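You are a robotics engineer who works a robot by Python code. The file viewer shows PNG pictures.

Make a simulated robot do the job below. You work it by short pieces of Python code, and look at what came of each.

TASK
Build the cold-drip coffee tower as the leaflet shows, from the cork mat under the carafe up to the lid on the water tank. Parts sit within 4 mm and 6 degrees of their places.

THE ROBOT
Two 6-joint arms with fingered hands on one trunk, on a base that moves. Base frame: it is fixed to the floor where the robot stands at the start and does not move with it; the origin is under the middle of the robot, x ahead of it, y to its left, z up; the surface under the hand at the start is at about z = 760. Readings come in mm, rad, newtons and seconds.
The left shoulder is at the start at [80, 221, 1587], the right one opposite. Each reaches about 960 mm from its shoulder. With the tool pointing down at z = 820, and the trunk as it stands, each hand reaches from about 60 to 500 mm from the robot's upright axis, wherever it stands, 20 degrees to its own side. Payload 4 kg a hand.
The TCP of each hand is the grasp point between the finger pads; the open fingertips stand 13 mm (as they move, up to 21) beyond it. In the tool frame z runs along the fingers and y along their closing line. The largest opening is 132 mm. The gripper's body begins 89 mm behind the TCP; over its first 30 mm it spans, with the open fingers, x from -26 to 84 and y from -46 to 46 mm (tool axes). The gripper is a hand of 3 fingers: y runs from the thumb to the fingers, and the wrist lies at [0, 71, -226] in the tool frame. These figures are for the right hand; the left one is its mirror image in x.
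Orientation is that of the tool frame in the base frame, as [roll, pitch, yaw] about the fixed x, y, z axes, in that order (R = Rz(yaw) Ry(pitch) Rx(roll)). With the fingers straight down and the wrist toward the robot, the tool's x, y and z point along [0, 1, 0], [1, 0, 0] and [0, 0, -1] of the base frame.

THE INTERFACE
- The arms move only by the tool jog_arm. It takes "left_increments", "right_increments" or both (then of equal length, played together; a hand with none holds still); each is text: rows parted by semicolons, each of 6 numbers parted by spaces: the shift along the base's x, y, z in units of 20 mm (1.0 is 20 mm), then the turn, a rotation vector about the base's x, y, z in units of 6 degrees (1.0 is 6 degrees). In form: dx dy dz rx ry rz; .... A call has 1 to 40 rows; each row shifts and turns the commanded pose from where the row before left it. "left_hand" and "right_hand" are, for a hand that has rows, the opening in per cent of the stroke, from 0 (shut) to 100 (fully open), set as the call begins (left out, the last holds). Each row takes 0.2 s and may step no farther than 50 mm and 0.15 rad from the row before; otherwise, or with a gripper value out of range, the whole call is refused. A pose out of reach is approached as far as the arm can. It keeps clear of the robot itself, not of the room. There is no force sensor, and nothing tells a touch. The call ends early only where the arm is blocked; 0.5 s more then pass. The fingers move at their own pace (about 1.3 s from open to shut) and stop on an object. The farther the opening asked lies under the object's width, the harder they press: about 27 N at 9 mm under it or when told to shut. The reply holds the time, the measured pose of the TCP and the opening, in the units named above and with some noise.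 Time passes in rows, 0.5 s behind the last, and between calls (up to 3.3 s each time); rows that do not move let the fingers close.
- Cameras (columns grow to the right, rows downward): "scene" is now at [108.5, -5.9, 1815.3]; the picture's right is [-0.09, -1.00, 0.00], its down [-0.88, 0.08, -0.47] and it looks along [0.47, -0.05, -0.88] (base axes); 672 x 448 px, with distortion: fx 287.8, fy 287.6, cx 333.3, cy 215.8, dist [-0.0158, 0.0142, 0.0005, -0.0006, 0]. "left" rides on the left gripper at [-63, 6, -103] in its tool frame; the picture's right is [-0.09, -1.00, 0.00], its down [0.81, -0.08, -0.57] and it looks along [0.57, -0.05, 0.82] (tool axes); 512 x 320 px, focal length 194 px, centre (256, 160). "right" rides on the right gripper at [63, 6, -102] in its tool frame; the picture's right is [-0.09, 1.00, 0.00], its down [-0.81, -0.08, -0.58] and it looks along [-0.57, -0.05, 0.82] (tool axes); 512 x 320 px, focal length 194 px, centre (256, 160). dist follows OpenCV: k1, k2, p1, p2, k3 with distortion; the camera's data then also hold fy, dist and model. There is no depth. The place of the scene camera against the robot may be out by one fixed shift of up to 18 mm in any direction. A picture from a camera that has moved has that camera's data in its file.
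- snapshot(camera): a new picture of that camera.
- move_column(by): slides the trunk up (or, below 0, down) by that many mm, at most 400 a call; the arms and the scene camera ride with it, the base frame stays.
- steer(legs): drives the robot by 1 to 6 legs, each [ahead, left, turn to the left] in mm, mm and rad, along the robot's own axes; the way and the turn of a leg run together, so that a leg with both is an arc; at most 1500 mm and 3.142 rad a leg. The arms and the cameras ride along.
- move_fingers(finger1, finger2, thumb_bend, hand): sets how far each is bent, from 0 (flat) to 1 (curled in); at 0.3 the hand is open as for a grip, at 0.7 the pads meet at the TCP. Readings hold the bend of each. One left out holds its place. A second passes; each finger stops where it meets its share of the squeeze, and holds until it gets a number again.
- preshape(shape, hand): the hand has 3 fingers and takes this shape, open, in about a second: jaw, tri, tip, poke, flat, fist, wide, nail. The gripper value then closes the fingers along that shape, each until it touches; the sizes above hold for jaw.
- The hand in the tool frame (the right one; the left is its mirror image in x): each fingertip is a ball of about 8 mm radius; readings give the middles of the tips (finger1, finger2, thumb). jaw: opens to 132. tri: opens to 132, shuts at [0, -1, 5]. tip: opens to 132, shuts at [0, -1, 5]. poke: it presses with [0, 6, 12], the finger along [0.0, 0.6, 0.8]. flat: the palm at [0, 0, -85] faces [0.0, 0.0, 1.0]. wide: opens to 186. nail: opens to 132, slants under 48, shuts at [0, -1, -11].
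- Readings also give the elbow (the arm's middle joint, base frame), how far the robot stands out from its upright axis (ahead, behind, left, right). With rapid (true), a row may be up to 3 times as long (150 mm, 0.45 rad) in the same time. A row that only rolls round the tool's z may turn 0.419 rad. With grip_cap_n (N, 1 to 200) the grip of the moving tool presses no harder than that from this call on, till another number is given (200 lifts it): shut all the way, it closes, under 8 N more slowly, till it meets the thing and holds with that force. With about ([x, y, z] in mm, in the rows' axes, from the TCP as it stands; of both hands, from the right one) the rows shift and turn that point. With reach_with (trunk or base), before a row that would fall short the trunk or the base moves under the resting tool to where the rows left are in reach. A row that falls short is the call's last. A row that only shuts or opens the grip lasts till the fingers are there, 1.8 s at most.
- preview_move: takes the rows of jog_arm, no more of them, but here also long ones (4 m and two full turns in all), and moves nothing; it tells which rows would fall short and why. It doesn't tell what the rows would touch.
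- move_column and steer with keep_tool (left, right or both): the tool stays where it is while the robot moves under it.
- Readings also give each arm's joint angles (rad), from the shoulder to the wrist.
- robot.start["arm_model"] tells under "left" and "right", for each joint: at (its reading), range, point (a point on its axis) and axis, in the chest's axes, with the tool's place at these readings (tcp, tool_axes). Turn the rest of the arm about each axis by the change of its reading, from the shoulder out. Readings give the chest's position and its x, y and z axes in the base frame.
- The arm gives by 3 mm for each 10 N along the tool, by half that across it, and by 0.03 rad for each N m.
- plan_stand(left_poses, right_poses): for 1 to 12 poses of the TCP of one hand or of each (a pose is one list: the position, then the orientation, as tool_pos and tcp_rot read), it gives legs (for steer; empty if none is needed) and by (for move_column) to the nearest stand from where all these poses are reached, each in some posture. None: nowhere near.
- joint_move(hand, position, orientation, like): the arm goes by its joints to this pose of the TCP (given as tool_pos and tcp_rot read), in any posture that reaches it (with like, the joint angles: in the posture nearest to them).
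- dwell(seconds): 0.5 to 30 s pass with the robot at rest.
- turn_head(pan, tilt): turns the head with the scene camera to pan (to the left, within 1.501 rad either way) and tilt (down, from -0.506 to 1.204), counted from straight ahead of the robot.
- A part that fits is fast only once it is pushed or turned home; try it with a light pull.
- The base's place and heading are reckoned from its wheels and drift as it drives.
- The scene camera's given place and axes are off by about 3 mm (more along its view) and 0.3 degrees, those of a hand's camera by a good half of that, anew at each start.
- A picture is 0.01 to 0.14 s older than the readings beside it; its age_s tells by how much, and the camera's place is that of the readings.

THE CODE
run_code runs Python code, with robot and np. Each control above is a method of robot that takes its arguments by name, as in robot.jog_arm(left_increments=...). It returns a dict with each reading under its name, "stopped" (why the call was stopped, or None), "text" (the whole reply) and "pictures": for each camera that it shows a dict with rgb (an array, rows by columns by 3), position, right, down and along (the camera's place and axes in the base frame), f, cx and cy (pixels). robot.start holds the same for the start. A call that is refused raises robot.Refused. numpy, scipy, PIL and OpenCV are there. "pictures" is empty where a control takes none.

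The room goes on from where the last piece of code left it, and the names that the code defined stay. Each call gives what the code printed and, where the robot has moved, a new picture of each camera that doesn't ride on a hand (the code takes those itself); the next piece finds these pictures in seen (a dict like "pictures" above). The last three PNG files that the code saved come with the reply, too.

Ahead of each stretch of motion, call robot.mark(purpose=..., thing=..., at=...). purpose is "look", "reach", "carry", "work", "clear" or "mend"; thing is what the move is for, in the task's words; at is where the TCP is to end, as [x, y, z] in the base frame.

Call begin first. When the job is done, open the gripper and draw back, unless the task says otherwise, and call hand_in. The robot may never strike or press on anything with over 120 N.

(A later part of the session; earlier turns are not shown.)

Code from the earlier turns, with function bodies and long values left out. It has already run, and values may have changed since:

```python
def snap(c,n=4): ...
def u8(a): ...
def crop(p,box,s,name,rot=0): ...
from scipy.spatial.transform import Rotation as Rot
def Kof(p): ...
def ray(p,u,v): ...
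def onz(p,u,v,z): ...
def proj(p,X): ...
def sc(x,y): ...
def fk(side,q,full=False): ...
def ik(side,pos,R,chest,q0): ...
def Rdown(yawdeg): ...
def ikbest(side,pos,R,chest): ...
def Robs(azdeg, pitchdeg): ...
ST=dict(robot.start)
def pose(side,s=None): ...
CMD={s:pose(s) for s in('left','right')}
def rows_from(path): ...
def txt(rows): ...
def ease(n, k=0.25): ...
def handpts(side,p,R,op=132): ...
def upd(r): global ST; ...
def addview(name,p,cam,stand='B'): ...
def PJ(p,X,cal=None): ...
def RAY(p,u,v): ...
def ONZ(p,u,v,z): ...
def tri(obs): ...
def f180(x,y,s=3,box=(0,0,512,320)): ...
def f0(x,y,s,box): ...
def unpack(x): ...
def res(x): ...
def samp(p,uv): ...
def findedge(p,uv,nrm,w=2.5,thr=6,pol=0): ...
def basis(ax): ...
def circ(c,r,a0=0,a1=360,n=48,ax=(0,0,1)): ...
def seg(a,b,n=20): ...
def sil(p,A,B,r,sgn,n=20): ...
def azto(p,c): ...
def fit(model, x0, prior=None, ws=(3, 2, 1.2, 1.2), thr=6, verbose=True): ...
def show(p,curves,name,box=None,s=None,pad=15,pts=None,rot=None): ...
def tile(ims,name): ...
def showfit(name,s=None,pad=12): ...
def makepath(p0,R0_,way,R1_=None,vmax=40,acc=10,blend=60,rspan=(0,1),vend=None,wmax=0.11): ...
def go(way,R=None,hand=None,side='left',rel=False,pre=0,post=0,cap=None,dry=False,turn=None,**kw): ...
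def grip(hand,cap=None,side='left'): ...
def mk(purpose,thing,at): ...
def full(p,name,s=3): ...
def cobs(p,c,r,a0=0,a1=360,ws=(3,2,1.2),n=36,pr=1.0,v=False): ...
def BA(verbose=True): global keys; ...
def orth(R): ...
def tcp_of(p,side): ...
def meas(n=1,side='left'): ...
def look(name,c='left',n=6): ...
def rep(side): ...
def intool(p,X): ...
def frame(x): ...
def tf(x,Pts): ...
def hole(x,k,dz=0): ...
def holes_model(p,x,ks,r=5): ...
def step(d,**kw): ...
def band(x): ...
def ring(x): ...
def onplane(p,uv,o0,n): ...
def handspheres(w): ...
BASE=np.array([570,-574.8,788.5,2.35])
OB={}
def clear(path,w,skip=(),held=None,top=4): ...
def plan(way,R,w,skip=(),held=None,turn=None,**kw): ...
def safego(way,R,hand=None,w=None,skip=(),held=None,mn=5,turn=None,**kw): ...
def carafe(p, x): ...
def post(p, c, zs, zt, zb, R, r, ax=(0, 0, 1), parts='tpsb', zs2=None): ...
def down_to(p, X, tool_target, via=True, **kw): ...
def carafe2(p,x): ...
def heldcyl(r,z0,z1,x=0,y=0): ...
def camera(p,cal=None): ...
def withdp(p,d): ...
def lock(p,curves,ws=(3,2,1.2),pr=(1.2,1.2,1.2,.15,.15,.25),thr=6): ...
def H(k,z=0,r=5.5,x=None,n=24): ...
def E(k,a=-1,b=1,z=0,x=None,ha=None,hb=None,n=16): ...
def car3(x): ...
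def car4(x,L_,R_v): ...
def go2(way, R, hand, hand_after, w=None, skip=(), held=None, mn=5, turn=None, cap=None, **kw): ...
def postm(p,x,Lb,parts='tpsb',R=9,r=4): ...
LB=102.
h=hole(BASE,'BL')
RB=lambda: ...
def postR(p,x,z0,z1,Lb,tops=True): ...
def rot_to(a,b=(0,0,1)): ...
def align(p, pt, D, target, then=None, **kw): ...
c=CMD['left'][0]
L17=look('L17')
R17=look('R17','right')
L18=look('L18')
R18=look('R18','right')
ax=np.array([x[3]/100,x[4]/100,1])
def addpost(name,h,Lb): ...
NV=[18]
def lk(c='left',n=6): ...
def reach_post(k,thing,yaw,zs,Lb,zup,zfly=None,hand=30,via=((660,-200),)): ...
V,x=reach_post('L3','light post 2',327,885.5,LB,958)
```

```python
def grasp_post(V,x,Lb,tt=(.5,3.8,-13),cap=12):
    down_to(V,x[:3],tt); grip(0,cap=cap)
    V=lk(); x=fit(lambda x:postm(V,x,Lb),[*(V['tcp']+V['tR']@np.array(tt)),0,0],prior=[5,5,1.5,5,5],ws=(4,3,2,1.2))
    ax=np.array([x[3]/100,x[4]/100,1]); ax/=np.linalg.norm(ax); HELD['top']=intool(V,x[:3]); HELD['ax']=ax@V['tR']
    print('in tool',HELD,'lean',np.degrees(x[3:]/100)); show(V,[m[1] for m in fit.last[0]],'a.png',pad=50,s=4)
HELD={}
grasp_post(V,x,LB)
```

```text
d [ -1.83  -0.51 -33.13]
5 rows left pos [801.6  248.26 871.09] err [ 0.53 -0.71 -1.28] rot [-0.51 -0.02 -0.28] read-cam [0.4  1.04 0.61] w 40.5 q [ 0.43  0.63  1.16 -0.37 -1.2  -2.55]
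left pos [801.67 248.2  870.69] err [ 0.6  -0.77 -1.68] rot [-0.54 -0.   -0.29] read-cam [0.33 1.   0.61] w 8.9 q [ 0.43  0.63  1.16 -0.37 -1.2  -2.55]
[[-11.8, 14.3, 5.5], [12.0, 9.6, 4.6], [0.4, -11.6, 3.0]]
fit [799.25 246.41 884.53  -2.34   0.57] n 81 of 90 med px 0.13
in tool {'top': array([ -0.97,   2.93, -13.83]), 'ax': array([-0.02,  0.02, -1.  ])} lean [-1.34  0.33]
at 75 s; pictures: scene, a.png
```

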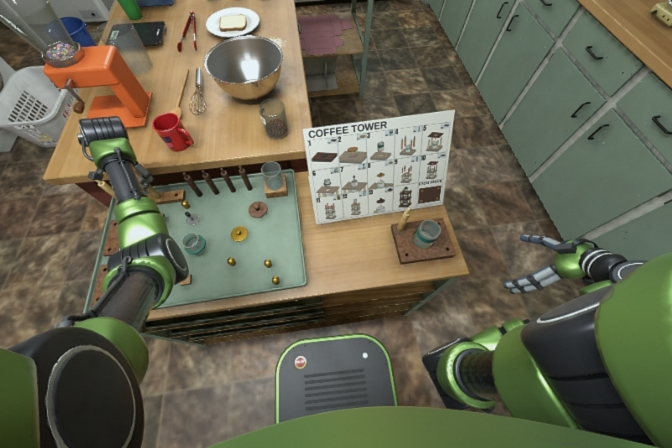

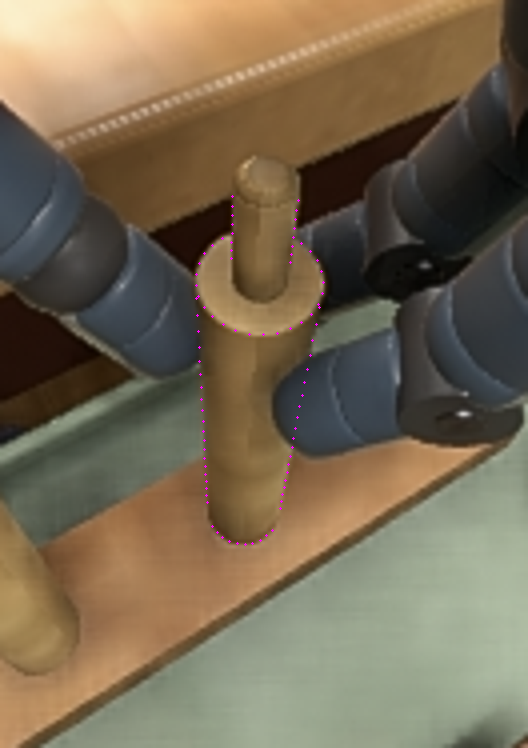

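```python
OB.pop('L3')
def carry_post(thing,h,Lb,zc,via,yaw=252,hov=21,off=(-1.2,0,0),extra=14,skip=('rack',)):
    R=Rdown(yaw); R=rot_to(R@HELD['ax'])@R; foot=HELD['top']-HELD['ax']*Lb
    t=h+[0,0,hov]-R@foot+np.array(off); c=CMD['left'][0]; mk('carry',thing,t-[0,0,hov])
    held=np.array([[*(HELD['top']-HELD['ax']*s_),9] for s_ in np.linspace(9,Lb-9,10)]+([[*(HELD['top']-HELD['ax']*(Lb+extra-4)),4]] if extra else []))
    safego([[c[0],c[1],zc[0]]]+[[v[0],v[1],zc[1]] for v in via]+[[t[0],t[1],zc[1]-5],t],R,held=held,skip=skip,rspan=(.1,.9),vmax=46,blend=[45]+[60]*len(via)+[35],mn=3)
def measure_post(h,Lb,Lfeat,zr,hov,name='a.png',Rfeat=None,parts='tpsb',x0=None):
    V=lk(); Rv=lk('right')
    lock(V,Lfeat,ws=(5,3,2,1.2),pr=(1.2,1.2,1,.2,.2,.2)); lock(Rv,Rfeat or RB(),ws=(2,1.5,1.2))
    if x0 is None: a=V['tR']@HELD['ax']; x0=[*(V['tcp']+V['tR']@HELD['top']),a[0]/a[2]*100,a[1]/a[2]*100]
    x1=fit(lambda x:postm(V,x,Lb,parts),x0,prior=[5,5,1.5,5,5],ws=(5,3,2,1.2))
    x=fit(lambda x:postm(V,x,Lb,parts)+postR(Rv,x,zr[0],zr[1],Lb),x1,prior=[5,5,2,5,5],ws=(2,1.5,1.2))
    ml=fit.last[0]; tile([show(V,[m[1] for m in ml if m[0] is V]+Lfeat,None,s=3,pad=20),show(Rv,[m[1] for m in ml if m[0] is Rv]+[circ(h,5.5,n=12)],None,s=7,pad=20)],name)
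    for y in(x1,x):
        ax=np.array([y[3]/100,y[4]/100,1]); foot=y[:3]-ax*Lb; print('tool',intool(V,y[:3]),'foot-hole',foot-h,'lean deg',np.degrees(y[3:]/100))
    return V,Rv,foot,ax
h=hole(BASE,'BR')
carry_post('light post 2',h,LB,(970,985),[(660,-80),(555,-440),(560,-590)])
LFE={'BR':[E('B',-.95,-.85,n=4),E('B',-.6,0.0),E('R',-.9,.9),H('FR')]}
V=lk(); show(V,LFE['BR']+[H('BR')],'a.png',box=(60,0,452,320),s=3)
```

```text
clear [('base', 7.0, 33), ('L2', 13.6, 0), ('carafe', 21.0, 26), ('pBL', 39.8, 23)]
33 rows left pos [ 615.18 -636.09  895.36] err [-0.48  0.47 -2.25] rot [ 0.07  0.36 -0.01] read-cam [ 0.62 -0.51  1.44] w 7.6 q [-1.04  0.85  0.83 -0.48 -1.19 -2.35]
at 82 s; pictures: scene, a.png
```

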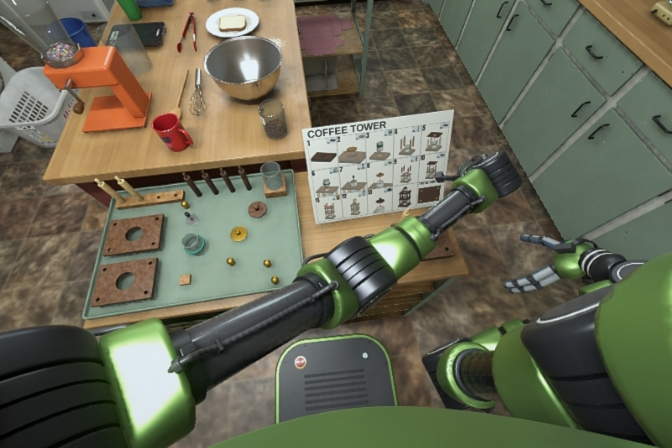

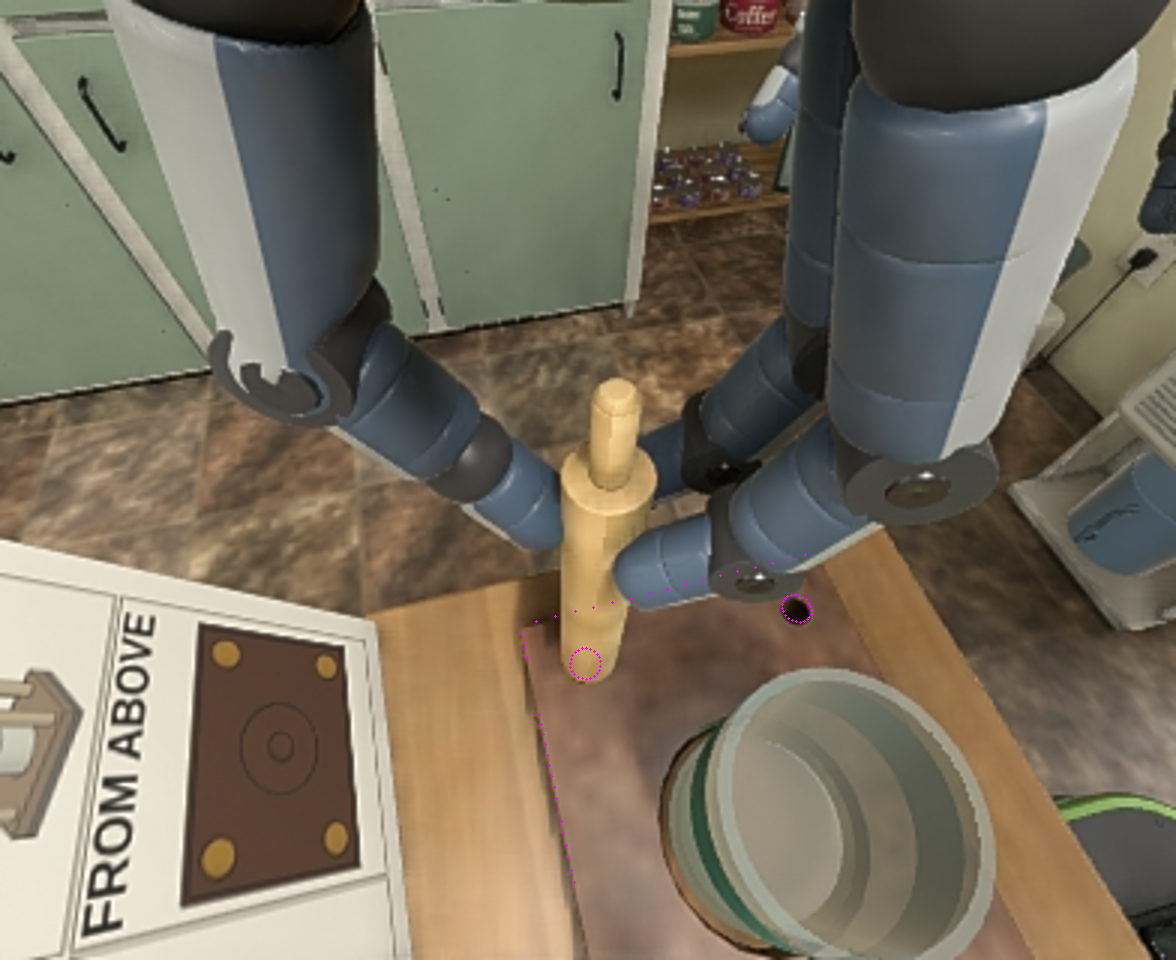

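```python
LFE['BR']=[E('B',-.97,-.0),E('F',-.85,-.1),E('R',.7,.97,n=6),H('FR'),tf(BASE,circ([0,0,0],32.8,-55,55,14))]
RB2=lambda:[H('FL',r=5.2),H('FR',r=5.2),E('B',-.97,-.85,n=4),E('L',-.95,.1),E('F',-.9,.9),E('R',-.9,.9)]
V,Rv,foot,ax=measure_post(h,LB,LFE['BR'],(-98,-35),21,Rfeat=RB2())
show(Rv,[circ(foot,9,n=16),circ(foot-ax*12,4,n=12),circ(h,5.5,n=12)],'b.png',s=14,pad=14)
```

```text
fit [-0.98 -0.24  1.79 -0.03 -0.14  0.1 ] n 74 of 76 med px 0.16
fit [-0.43  0.59 -0.39 -0.02 -0.12 -0.07] n 100 of 100 med px 0.1
fit [ 611.64 -635.11  911.46   -2.49   -2.34] n 84 of 90 med px 0.14
fit [ 611.66 -635.06  911.55   -2.46   -2.36] n 122 of 130 med px 0.19
tool [ -0.59   3.46 -14.23] foot-hole [-0.33  2.31 20.96] lean deg [-1.42 -1.34]
tool [ -0.64   3.46 -14.33] foot-hole [-0.34  2.37 21.05] lean deg [-1.41 -1.35]
at 82 s; pictures: a.png, b.png
```

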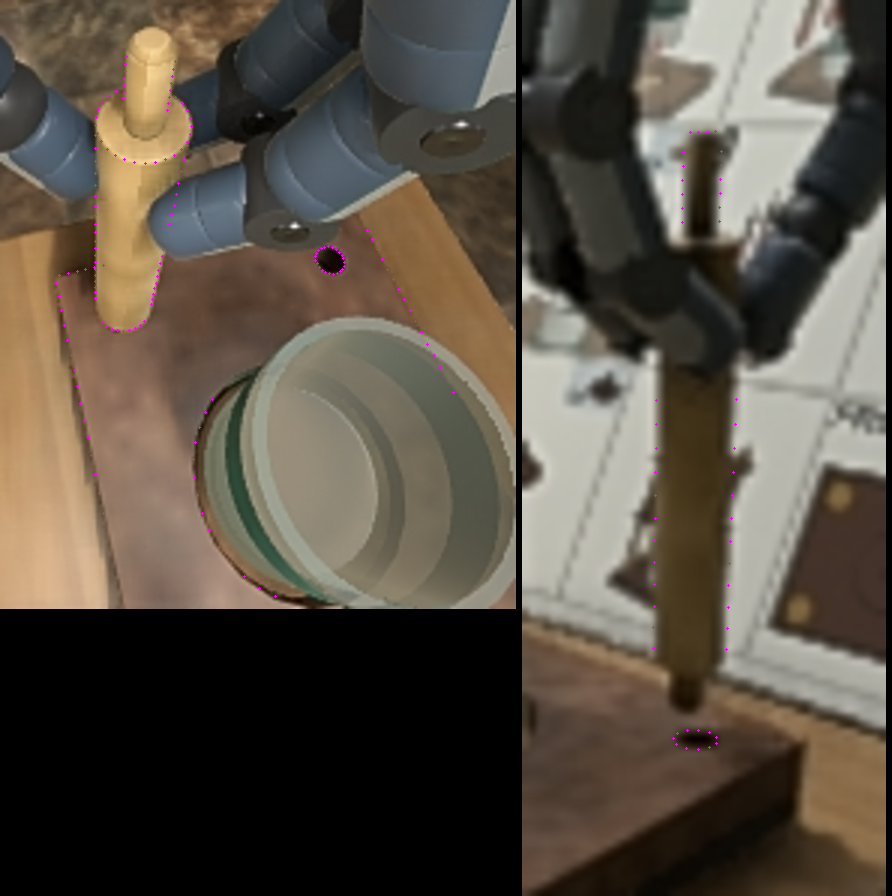

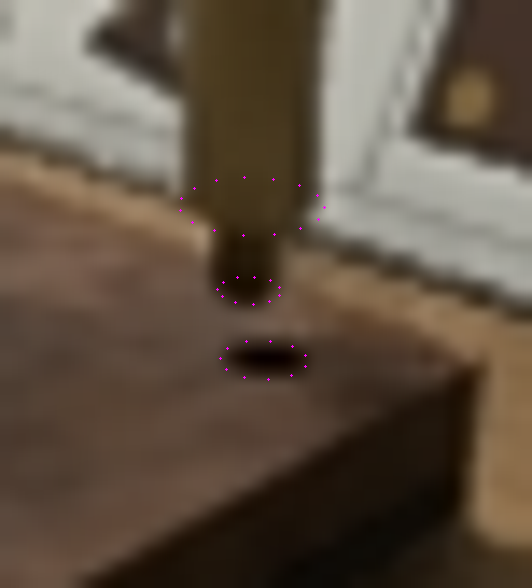

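```python
print('natural axis',ax@V['tR']); NAT=ax/np.linalg.norm(ax)@V['tR']
def insert(p,pt,D,target,z1,over=2.,v=5):
    # align over the target while sinking to z1 above it, then go straight down
    c,Rc=CMD['left']; d=np.array(target)+[0,0,z1]+D@(p['tcp']-pt)-p['tcp']; print('shift',d,'turn',np.degrees(Rot.from_matrix(D).as_rotvec()))
    rv=Rot.from_matrix(D).as_rotvec(); n=max(2,int(np.ceil(np.linalg.norm(d)/4)),int(np.ceil(np.linalg.norm(rv)/.025)))
    path=[(c,Rc)]
    for t in np.linspace(0,1,n+1)[1:]:
        s_=t*t*(3-2*t); path.append((c+[d[0]*s_,d[1]*s_,d[2]*t],Rot.from_rotvec(rv*s_).as_matrix()@Rc))
    L=z1+over; m=max(2,int(np.ceil(L/v))+1); w=np.ones(m); w[0]=.6; w[-1]=.5; w=np.cumsum(w)/w.sum()
    e,Re=path[-1]; path+=[(e-[0,0,L*t],Re) for t in w]
    r=robot.jog_arm(left_increments=txt(rows_from(path))); upd(r); CMD['left']=path[-1]; print(len(path)-1,'rows',end=' '); rep('left')
insert(V,foot,rot_to(ax),h,16)
V,Rv,foot,ax=measure_post(h,LB,LFE['BR'],(-95,-35),0,Rfeat=RB2(),x0=[*(h+[0,0,LB]),0,0])
```

```text
natural axis [ 0.01  0.04 -1.  ]
shift [ 2.5  -0.31 -5.03] turn [-1.35  1.41  0.  ]
7 rows left pos [ 618.63 -637.5   875.65] err [ 0.47 -0.64  1.07] rot [ 0.05  0.46 -0.25] read-cam [-0.03  0.   -0.25] w 7.7 q [-1.02  0.86  0.75 -0.45 -1.12 -2.33]
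fit [-1.89  0.61  0.38  0.18 -0.07  0.26] n 66 of 76 med px 0.19
fit [-0.37  0.54 -0.41  0.   -0.1  -0.1 ] n 100 of 100 med px 0.1
fit [ 614.52 -635.26  890.09    0.17   -0.39] n 83 of 90 med px 0.12
fit [ 614.72 -634.73  890.99    0.29   -0.11] n 122 of 130 med px 0.2
tool [ -0.37   3.49 -14.14] foot-hole [-0.15  0.16 -0.41] lean deg [ 0.1  -0.22]
tool [ -0.93   3.5  -15.05] foot-hole [-0.08  0.41  0.49] lean deg [ 0.16 -0.06]
at 84 s; pictures: scene, a.png
```

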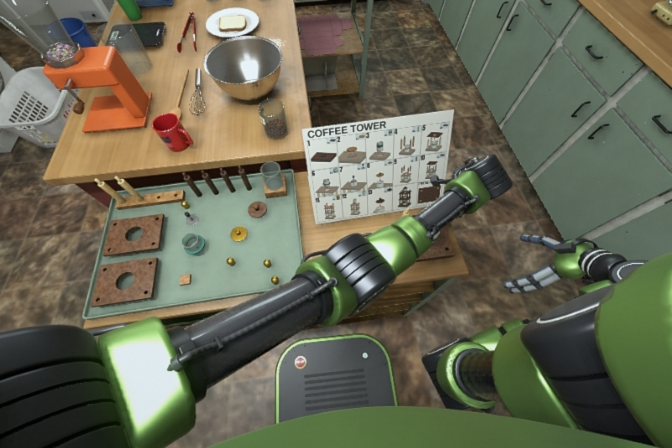

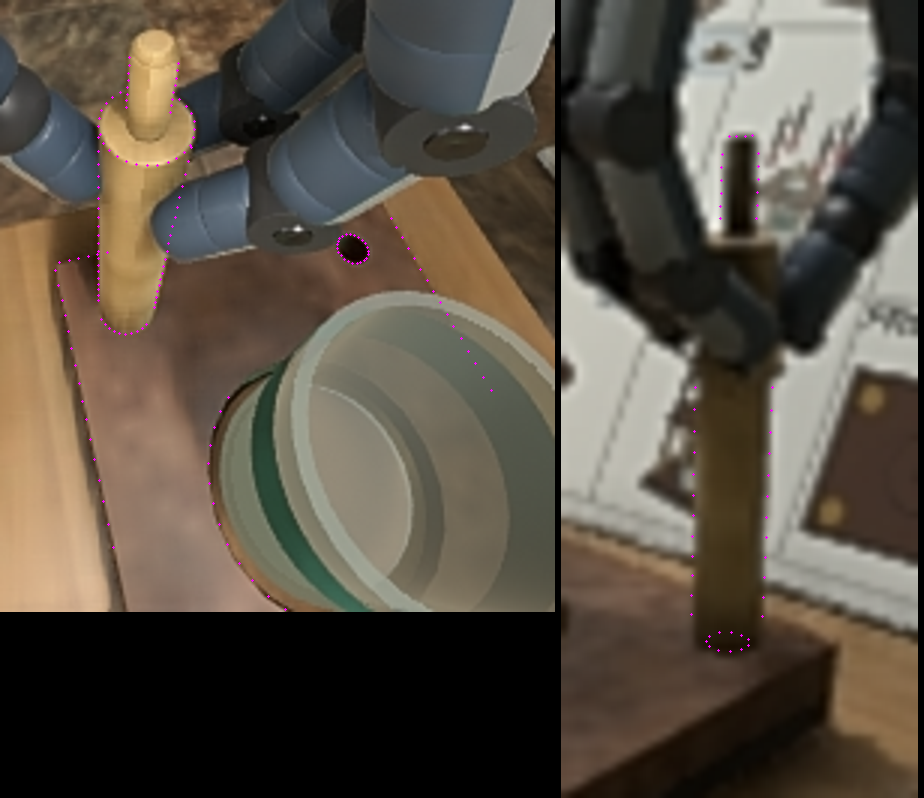

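```python
mk('clear','light post 2',CMD['left'][0]); grip(30)
V,Rv,foot,ax=measure_post(h,LB,LFE['BR'],(-95,-35),0,Rfeat=RB2(),x0=[*(h+[0,0,LB]),0,0],name='b.png')
assert np.linalg.norm(foot-h)<1.6 and np.hypot(*ax[:2])<.02
addpost('pBR',h,LB)
V,x=reach_post('L2','light post 3',329,885.5,LB,958)
```

```text
left pos [ 618.68 -636.76  874.56] err [ 0.53  0.1  -0.03] rot [ 0.15  0.53 -0.08] read-cam [-0.98 -0.34 -0.16] w 40.1 q [-1.02  0.86  0.75 -0.45 -1.12 -2.33]
[[-12.1, 29.4, 5.3], [11.5, 26.9, 4.8], [0.2, -28.8, 4.2]]
fit [-1.75  0.06  0.23  0.15 -0.15  0.24] n 52 of 76 med px 0.16
fit [-0.49  0.43 -0.21 -0.01 -0.11 -0.07] n 100 of 100 med px 0.1
fit [ 614.   -635.14  890.23   -0.08    0.06] n 89 of 90 med px 0.19
fit [ 614.08 -634.9   890.63   -0.1     0.09] n 128 of 130 med px 0.2
tool [ -0.09   4.33 -15.49] foot-hole [-0.43 -0.18 -0.27] lean deg [-0.05  0.04]
tool [ -0.35   4.34 -15.89] foot-hole [-0.32  0.04  0.13] lean deg [-0.06  0.05]
clear [('pBR', 9.4, 0), ('carafe', 14.2, 0), ('L2', 15.1, 31), ('L1', 18.4, 31)]
31 rows left pos [801.17 305.58 906.24] err [1.47 1.02 0.74] rot [-0.33  0.23 -0.24] read-cam [-0.57  1.12 -1.44] w 40.1 q [ 0.51  0.73  1.08 -0.35 -1.21 -2.6 ]
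fit [799.27 300.35 886.15] n 81 of 90 med px 0.12
in tool [ 1.09  5.32 20.12]
at 92 s; pictures: scene, b.png, a.png
```

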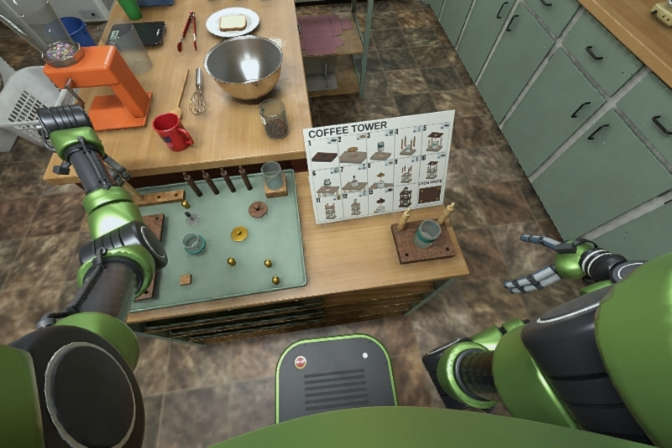

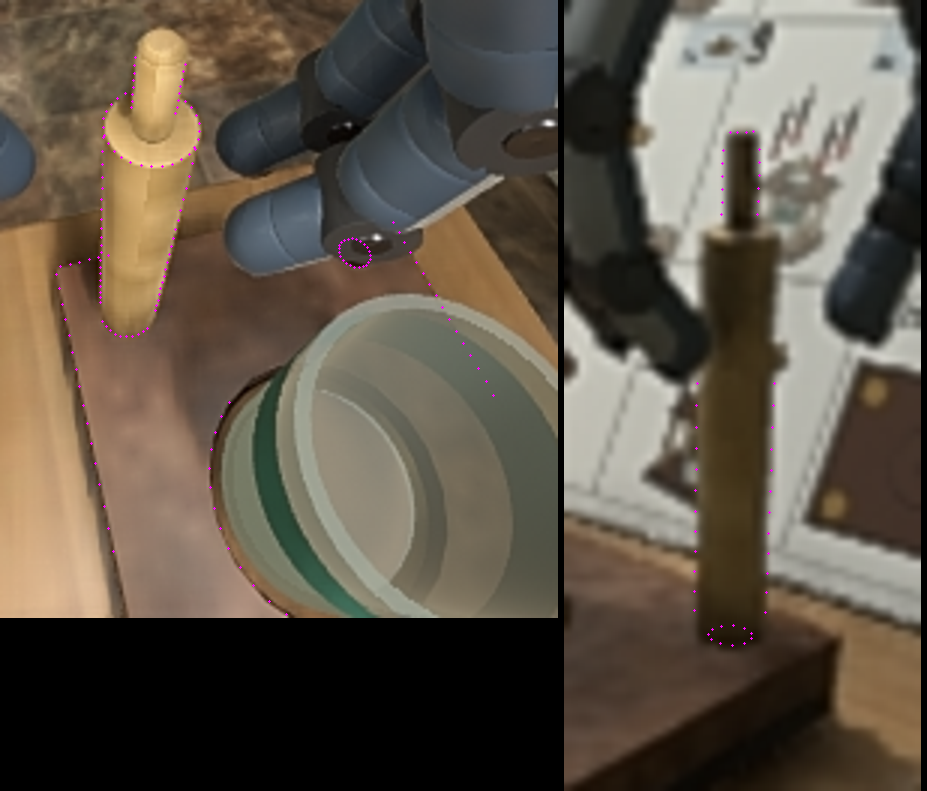

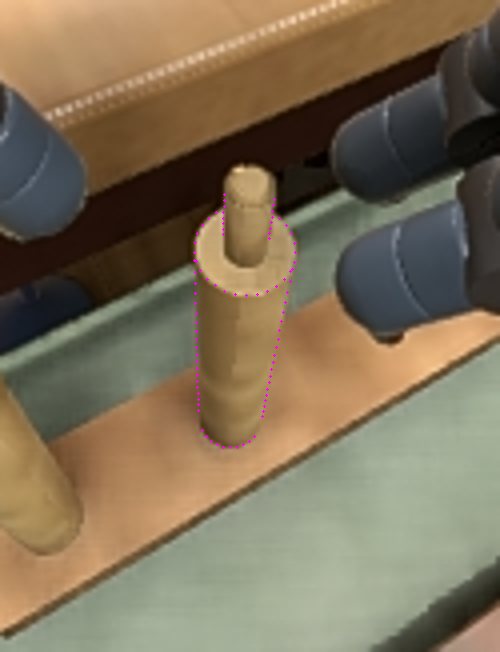

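```python
NAT=np.array([.012,.04,-1.]); NAT/=np.linalg.norm(NAT)
grasp_post(V,x,LB); assert 5<ST['left_width']<12
OB.pop('L2'); HELD['ax']=NAT
h=hole(BASE,'FR')
carry_post('light post 3',h,LB,(965,980),[(640,-100),(525,-480)],extra=12)
LFE['FR']=[E('F',-.97,-.0),E('R',-.97,-.75,n=6),E('R',-.3,.3,n=8),E('B',-.5,-.1,n=8),tf(BASE,circ([0,0,0],32.8,150,260,14))]
RB3=lambda:[H('FL',r=5.2),E('B',-.97,-.85,n=4),E('L',-.95,.0),E('F',-.9,.9),E('R',-.9,.9)]
V,Rv,foot,ax=measure_post(h,LB,LFE['FR'],(-98,-35),21,Rfeat=RB3())
show(Rv,[circ(foot,9,n=16),circ(foot-ax*12,4,n=12),circ(h,5.5,n=12)],'b.png',s=12,pad=14)
```

```text
d [ -0.41  -1.8  -33.11]
5 rows left pos [800.33 302.47 872.12] err [ 1.05 -0.3  -0.27] rot [-0.25  0.2  -0.2 ] read-cam [0.07 1.93 0.18] w 40.1 q [ 0.51  0.72  1.   -0.36 -1.13 -2.56]
left pos [799.66 301.82 870.65] err [ 0.38 -0.94 -1.74] rot [-0.32  0.21 -0.13] read-cam [ 0.54  1.58 -0.65] w 11.1 q [ 0.5   0.72  1.01 -0.36 -1.13 -2.56]
[[-11.8, 15.0, 5.0], [11.3, 9.7, 4.0], [-0.1, -12.0, 2.7]]
fit [796.59 300.32 885.59  -1.91  -0.56] n 83 of 90 med px 0.12
in tool {'top': array([ -1.86,   2.97, -14.92]), 'ax': array([-0.01,  0.02, -1.  ])} lean [-1.1  -0.32]
clear [('base', 9.0, 33), ('L1', 14.0, 0), ('carafe', 21.9, 26), ('pBR', 29.4, 33)]
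33 rows left pos [ 532.45 -641.99  896.75] err [ 1.45 -0.85  0.26] rot [ 0.17  0.4  -0.19] read-cam [ 0.95  0.09 -1.35] w 9.2 q [-1.15  0.72  1.08 -0.47 -1.34 -2.31]
fit [-0.1   0.11 -0.73  0.04  0.21  0.01] n 42 of 52 med px 0.2
fit [-0.15  0.51 -0.09 -0.03 -0.08 -0.04] n 76 of 76 med px 0.1
fit [ 529.99 -639.31  910.53    0.77    1.83] n 86 of 90 med px 0.2
fit [ 530.13 -638.92  911.14    0.87    2.04] n 126 of 130 med px 0.25
tool [ -1.58   3.42 -14.35] foot-hole [-1.37 -2.71 20.03] lean deg [0.44 1.05]
tool [ -1.99   3.44 -14.96] foot-hole [-1.34 -2.53 20.64] lean deg [0.5  1.17]
at 104 s; pictures: scene, a.png, b.png
```

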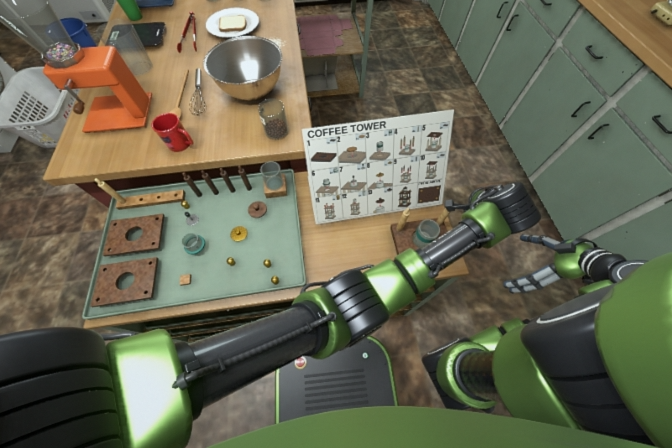

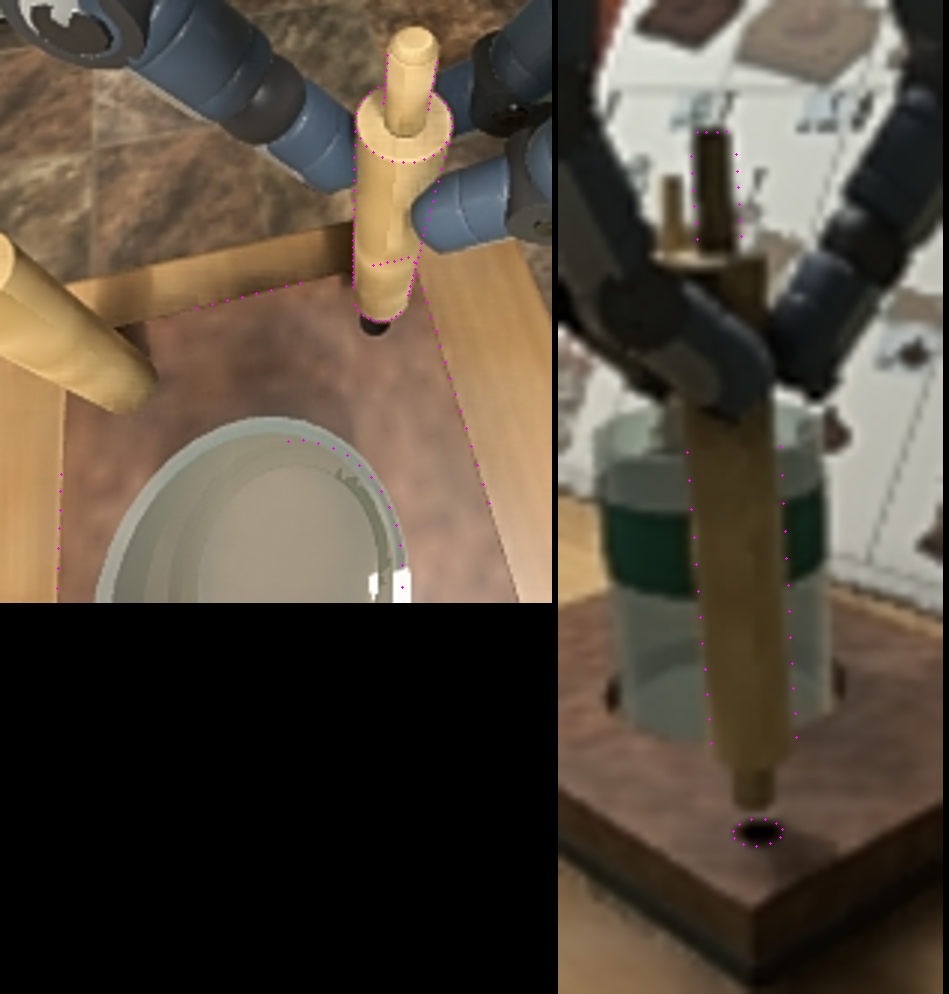

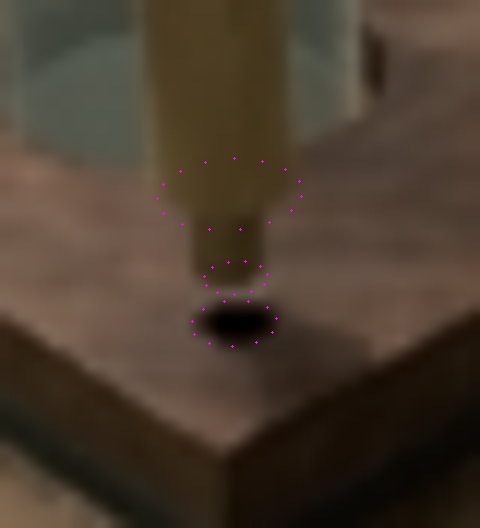

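```python
def refit(V,Rv,h,Lb,Lfeat,Rfeat,zr,x0,name='a.png',parts='tpsb',peg=False):
    lock(V,Lfeat,ws=(4,3,2,1.2),pr=(1.2,1.2,1,.2,.2,.2)); lock(Rv,Rfeat,ws=(2,1.5,1.2))
    def mR(x):
        out=postR(Rv,x,zr[0],zr[1],Lb)
        if peg: ax=np.array([x[3]/100,x[4]/100,1]); out+=[(Rv,sil(Rv,x[:3]-ax*(Lb+10),x[:3]-ax*(Lb+5),4,s_,6)) for s_ in(-1,1)]
        return out
    x1=fit(lambda x:postm(V,x,Lb,parts),x0,prior=[5,5,1.5,5,5],ws=(3,2,1.2))
    x=fit(lambda x:postm(V,x,Lb,parts)+mR(x),x1,prior=[5,5,2,5,5],ws=(2,1.5,1.2),thr=4)
    ml=fit.last[0]; tile([show(V,[m[1] for m in ml if m[0] is V]+Lfeat,None,s=3,pad=20),show(Rv,[m[1] for m in ml if m[0] is Rv]+[circ(h,5.5,n=12)],None,s=7,pad=20)],name)
    for y in(x1,x):
        ax=np.array([y[3]/100,y[4]/100,1]); foot=y[:3]-ax*Lb; print('tool',intool(V,y[:3]),'foot-hole',foot-h,'lean deg',np.degrees(y[3:]/100))
    return foot,ax
a=azto(V,h)
LFE['FR']=[E('F',-.97,-.0),E('R',-.5,.4,n=12),E('B',-.5,-.1,n=8)]
foot,ax=refit(V,Rv,h,LB,LFE['FR']+[circ(h,5.5,a-90,a+90,16)],RB3()+[H('FR',r=5.2)],(-98,-35),[*(foot+ax*LB),ax[0]*100,ax[1]*100],peg=True)
```

```text
fit [-0.94  0.5  -0.67  0.04  0.03  0.01] n 49 of 52 med px 0.11
fit [-0.16  0.59 -0.24 -0.01 -0.08 -0.05] n 100 of 100 med px 0.1
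fit [ 529.42 -638.97  910.48    0.45    1.81] n 86 of 90 med px 0.19
fit [ 529.59 -638.51  911.22    0.6     2.03] n 140 of 142 med px 0.3
tool [ -1.54   3.41 -14.29] foot-hole [-1.61 -2.34 19.98] lean deg [0.26 1.04]
tool [ -2.01   3.43 -15.04] foot-hole [-1.6  -2.11 20.72] lean deg [0.34 1.16]
at 104 s; pictures: a.png
```

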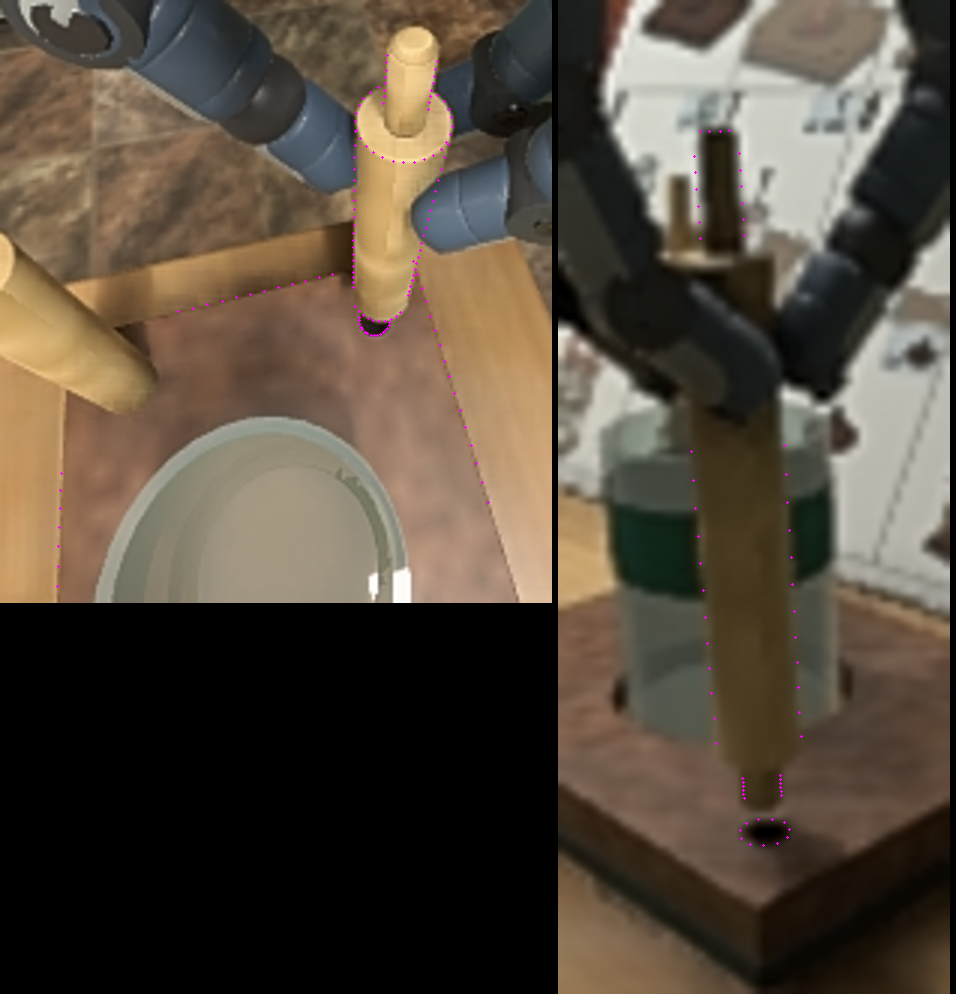

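```python
insert(V,foot+[-.1,.1,0],rot_to(ax),h,16)
V,Rv,foot,ax=measure_post(h,LB,LFE['FR'],(-95,-35),0,Rfeat=RB3(),x0=[*(h+[0,0,LB]),0,0])
```

```text
shift [ 1.18  0.25 -4.74] turn [ 1.16 -0.34  0.  ]
7 rows left pos [ 532.93 -641.75  874.14] err [ 0.75 -0.86  0.39] rot [-0.01  0.16 -0.17] read-cam [ 1.97  0.85 -0.34] w 9.1 q [-1.15  0.72  1.   -0.49 -1.29 -2.28]
fit [-0.61  0.8   0.41  0.07  0.05  0.05] n 34 of 36 med px 0.17
fit [-0.    0.58 -0.14 -0.04 -0.07 -0.05] n 76 of 76 med px 0.1
fit [ 530.16 -638.42  889.35   -0.25    0.48] n 84 of 90 med px 0.19
fit [ 530.45 -637.68  890.73   -0.05    0.99] n 122 of 130 med px 0.25
tool [ -1.78   3.42 -14.7 ] foot-hole [-0.16 -0.44 -1.15] lean deg [-0.14  0.28]
tool [ -2.59   3.43 -16.06] foot-hole [-0.07 -0.22  0.23] lean deg [-0.03  0.57]
at 106 s; pictures: scene, a.png
```

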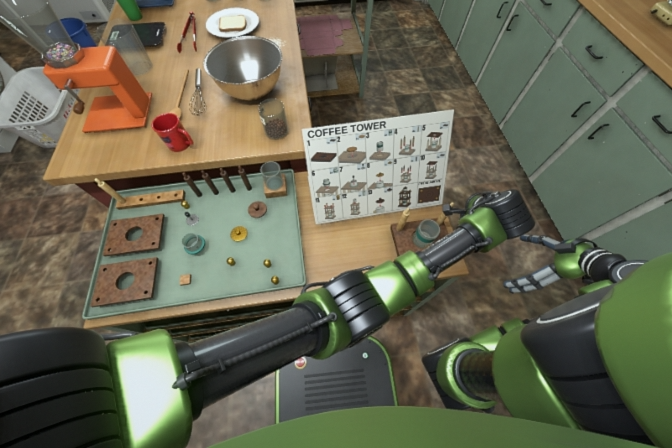

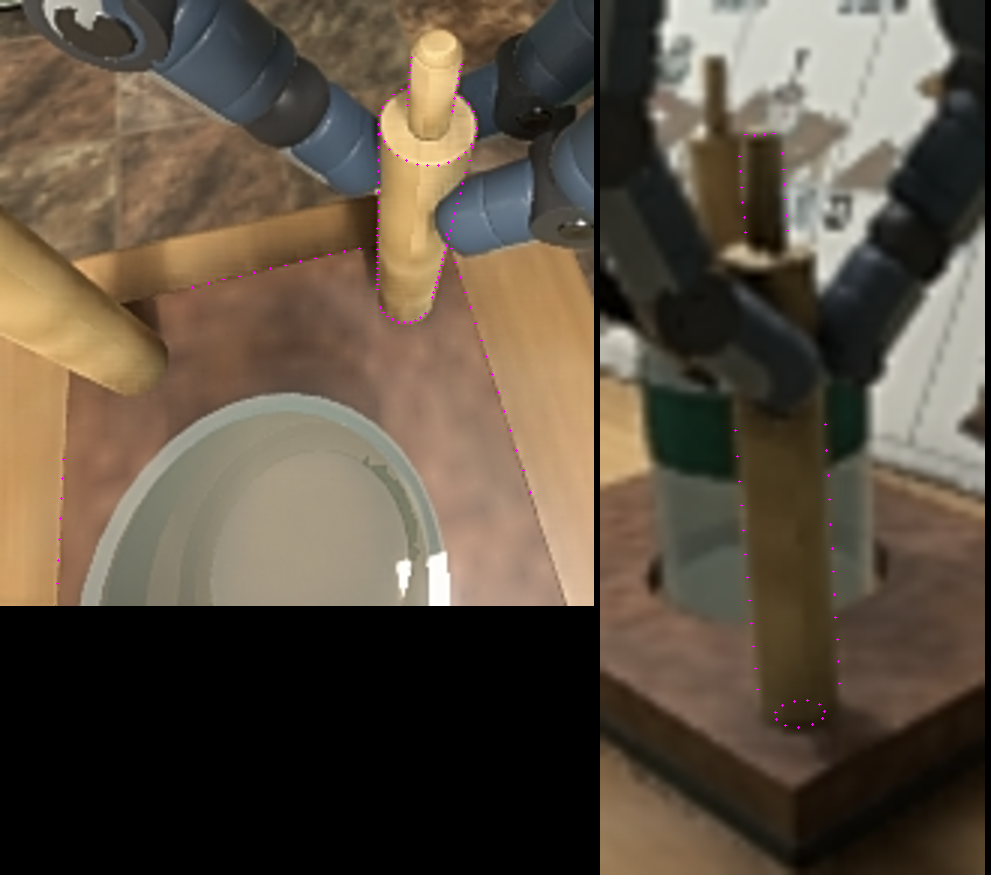

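```python
mk('clear','light post 3',CMD['left'][0]); grip(30)
V,Rv,foot,ax=measure_post(h,LB,LFE['FR'],(-95,-35),0,Rfeat=RB3(),x0=[*(h+[0,0,LB]),0,0],name='b.png')
assert np.linalg.norm(foot-h)<1.6 and np.hypot(*ax[:2])<.025
addpost('pFR',h,LB)
V,x=reach_post('L1','light post 4',331,885.5,LB,958,via=((620,-200),))
```

```text
left pos [ 534.7  -641.58  872.26] err [ 2.52 -0.68 -1.49] rot [ 0.02  0.33 -0.2 ] read-cam [-1.7   0.98 -0.26] w 40.4 q [-1.15  0.72  1.   -0.49 -1.29 -2.28]
[[-12.4, 27.6, 4.6], [11.8, 26.4, 5.0], [0.4, -27.8, 3.9]]
fit [-2.06  0.95  0.68  0.07  0.07  0.18] n 35 of 36 med px 0.21
fit [ 0.02  0.61  0.   -0.04 -0.06 -0.03] n 76 of 76 med px 0.1
fit [ 530.6  -638.86  889.37    0.      0.02] n 88 of 90 med px 0.12
fit [ 530.72 -638.47  890.01    0.1     0.25] n 126 of 130 med px 0.2
tool [ -1.1    3.31 -16.33] foot-hole [ 0.02 -0.41 -1.13] lean deg [0.   0.01]
tool [ -1.52   3.34 -16.97] foot-hole [ 0.05 -0.25 -0.49] lean deg [0.06 0.14]
clear [('pFR', 10.6, 0), ('L1', 15.1, 33), ('pBR', 17.3, 0), ('pBL', 36.2, 9)]
33 rows left pos [798.43 359.64 904.79] err [ 1.93  0.01 -0.71] rot [-0.38 -0.02 -0.29] read-cam [ 1.17  0.16 -0.29] w 40.6 q [ 0.58  0.83  0.89 -0.33 -1.11 -2.6 ]
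fit [794.81 356.12 884.93] n 80 of 90 med px 0.18
in tool [-1.5   4.74 19.89]
at 115 s; pictures: scene, b.png, a.png
```

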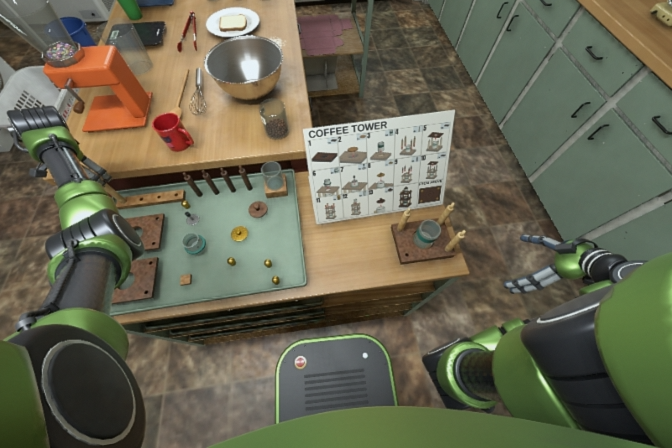

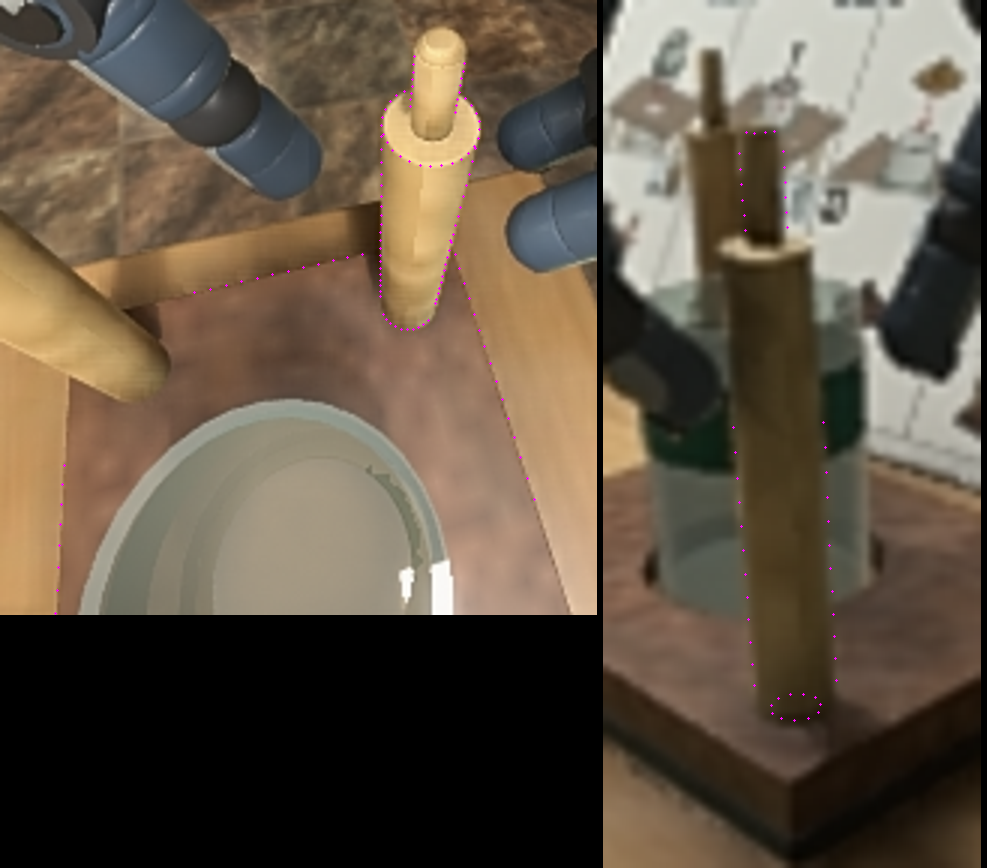

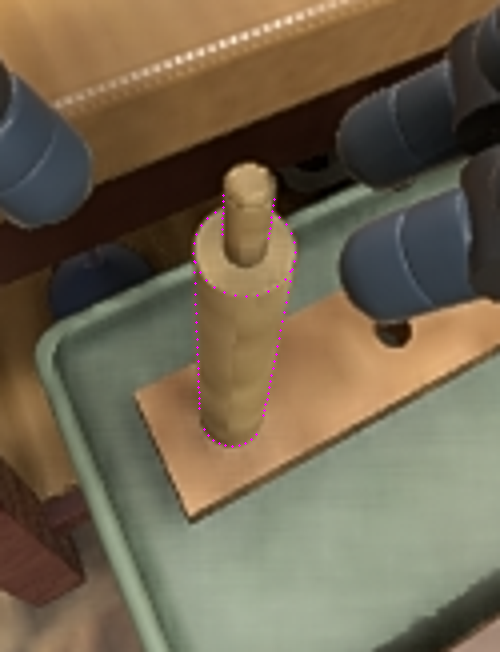

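```python
grasp_post(V,x,LB); assert 5<ST['left_width']<13
OB.pop('L1'); HELD['ax']=NAT
h=hole(BASE,'FL')
carry_post('light post 4',h,LB,(955,965),[(630,-60)],extra=12)
LFE['FL']=[E('F',.3,.97),E('L',-.95,.3),E('B',.6,.95,n=6),tf(BASE,circ([0,0,0],32.8,70,150,10))]
RB4=lambda:[E('B',-.97,-.85,n=4),E('L',-.95,-.8,n=4),E('F',-.4,.9),E('R',-.6,.4),E('F',-.97,-.85,n=3),E('R',.75,.95,n=4)]
V,Rv,foot,ax=measure_post(h,LB,LFE['FL'],(-98,-35),21,Rfeat=RB4()+[H('FL',r=5.2)])
show(Rv,[circ(foot,9,n=16),circ(foot-ax*12,4,n=12),circ(h,5.5,n=12)],'b.png',s=12,pad=14)
```

```text
d [ -2.19  -0.05 -32.89]
5 rows left pos [795.67 358.19 870.59] err [ 1.37 -1.4  -2.02] rot [-0.43 -0.09 -0.24] read-cam [0.53 1.01 2.01] w 40.6 q [ 0.58  0.82  0.82 -0.35 -1.03 -2.57]
left pos [795.72 358.62 870.17] err [ 1.41 -0.96 -2.44] rot [-0.47 -0.06 -0.25] read-cam [0.48 1.08 2.03] w 11.7 q [ 0.58  0.82  0.81 -0.35 -1.03 -2.57]
[[-11.9, 9.6, 4.1], [12.9, 14.2, 4.5], [-0.4, -12.6, 2.7]]
fit [797.69 355.91 885.11   1.72   0.15] n 82 of 90 med px 0.17
in tool {'top': array([  3.12,   1.5 , -14.91]), 'ax': array([ 0.02, -0.  , -1.  ])} lean [0.98 0.08]
clear [('base', 9.0, 31), ('pBL', 27.1, 31), ('carafe', 37.3, 31), ('table', 46.7, 0)]
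31 rows left pos [ 528.31 -512.51  895.95] err [ 2.25 -0.45 -0.56] rot [ 0.01  0.49 -0.09] read-cam [-0.21  0.41 -0.65] w 11.2 q [-1.05  0.39  1.64 -0.41 -1.51 -2.48]
fit [-0.62 -2.62 -0.07 -0.05  0.06 -0.01] n 30 of 48 med px 0.08
fit [ 0.06  0.26  0.09 -0.03 -0.05  0.01] n 71 of 71 med px 0.1
fit [ 525.22 -517.73  910.27    1.33    0.83] n 84 of 90 med px 0.18
fit [ 525.37 -517.3   910.88    1.48    1.08] n 117 of 130 med px 0.22
tool [  3.35   2.16 -14.18] foot-hole [-1.63 -4.01 19.77] lean deg [0.76 0.48]
tool [  2.9    2.18 -14.8 ] foot-hole [-1.63 -3.83 20.38] lean deg [0.85 0.62]
at 126 s; pictures: scene, a.png, b.png
```

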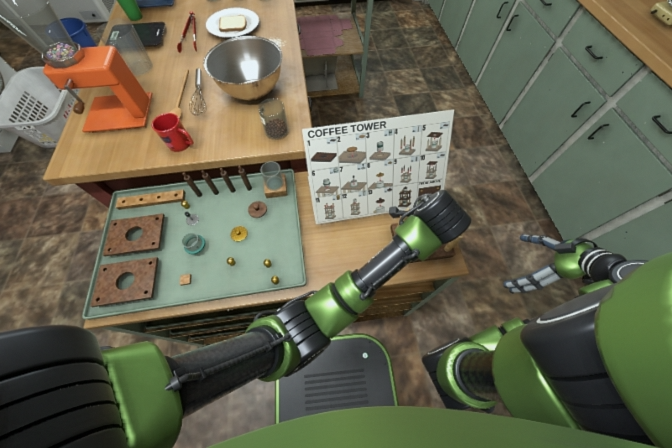

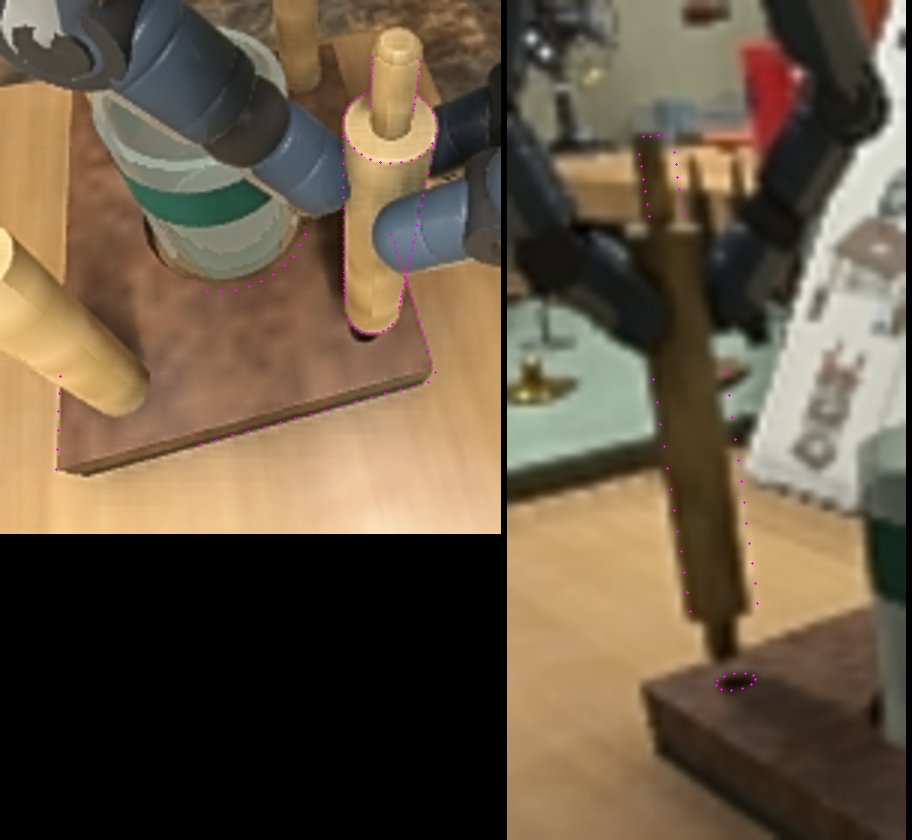

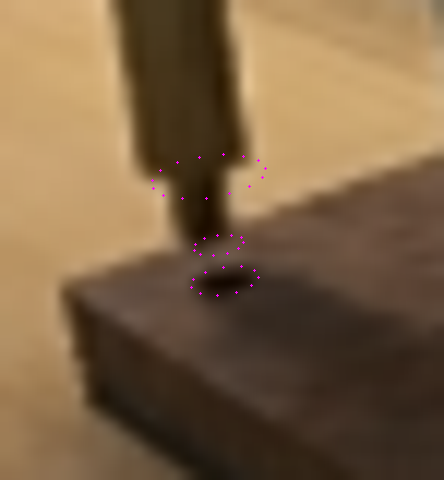

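```python
a=azto(V,h)
LFE['FL']=[E('F',.55,.97),E('B',.75,.97,n=6),E('B',-.1,.3,n=6),tf(BASE,circ([0,0,0],32.8,20,150,16))]
foot,ax=refit(V,Rv,h,LB,LFE['FL']+[circ(h,5.5,a-80,a+70,16)],RB4()+[H('FL',r=5.2)],(-98,-35),[*(foot+ax*LB+[0,3,0]),ax[0]*100,ax[1]*100],peg=True)
show(Rv,[circ(foot,9,n=16),circ(foot-ax*12,4,n=12),circ(h,5.5,n=12)],'b.png',s=12,pad=14)
```

```text
fit [-1.09  2.55 -0.13  0.02 -0.02 -0.07] n 51 of 60 med px 0.18
fit [ 0.06  0.26  0.09 -0.03 -0.05  0.01] n 71 of 71 med px 0.1
fit [ 524.8  -512.43  910.1     1.21    0.71] n 84 of 90 med px 0.12
fit [ 524.85 -512.3   910.31    1.18    0.82] n 135 of 142 med px 0.19
tool [  3.35   2.15 -14.19] foot-hole [-1.93  1.42 19.6 ] lean deg [0.69 0.41]
tool [  3.22   2.15 -14.4 ] foot-hole [-1.84  1.43 19.81] lean deg [0.68 0.47]
at 126 s; pictures: a.png, b.png
```

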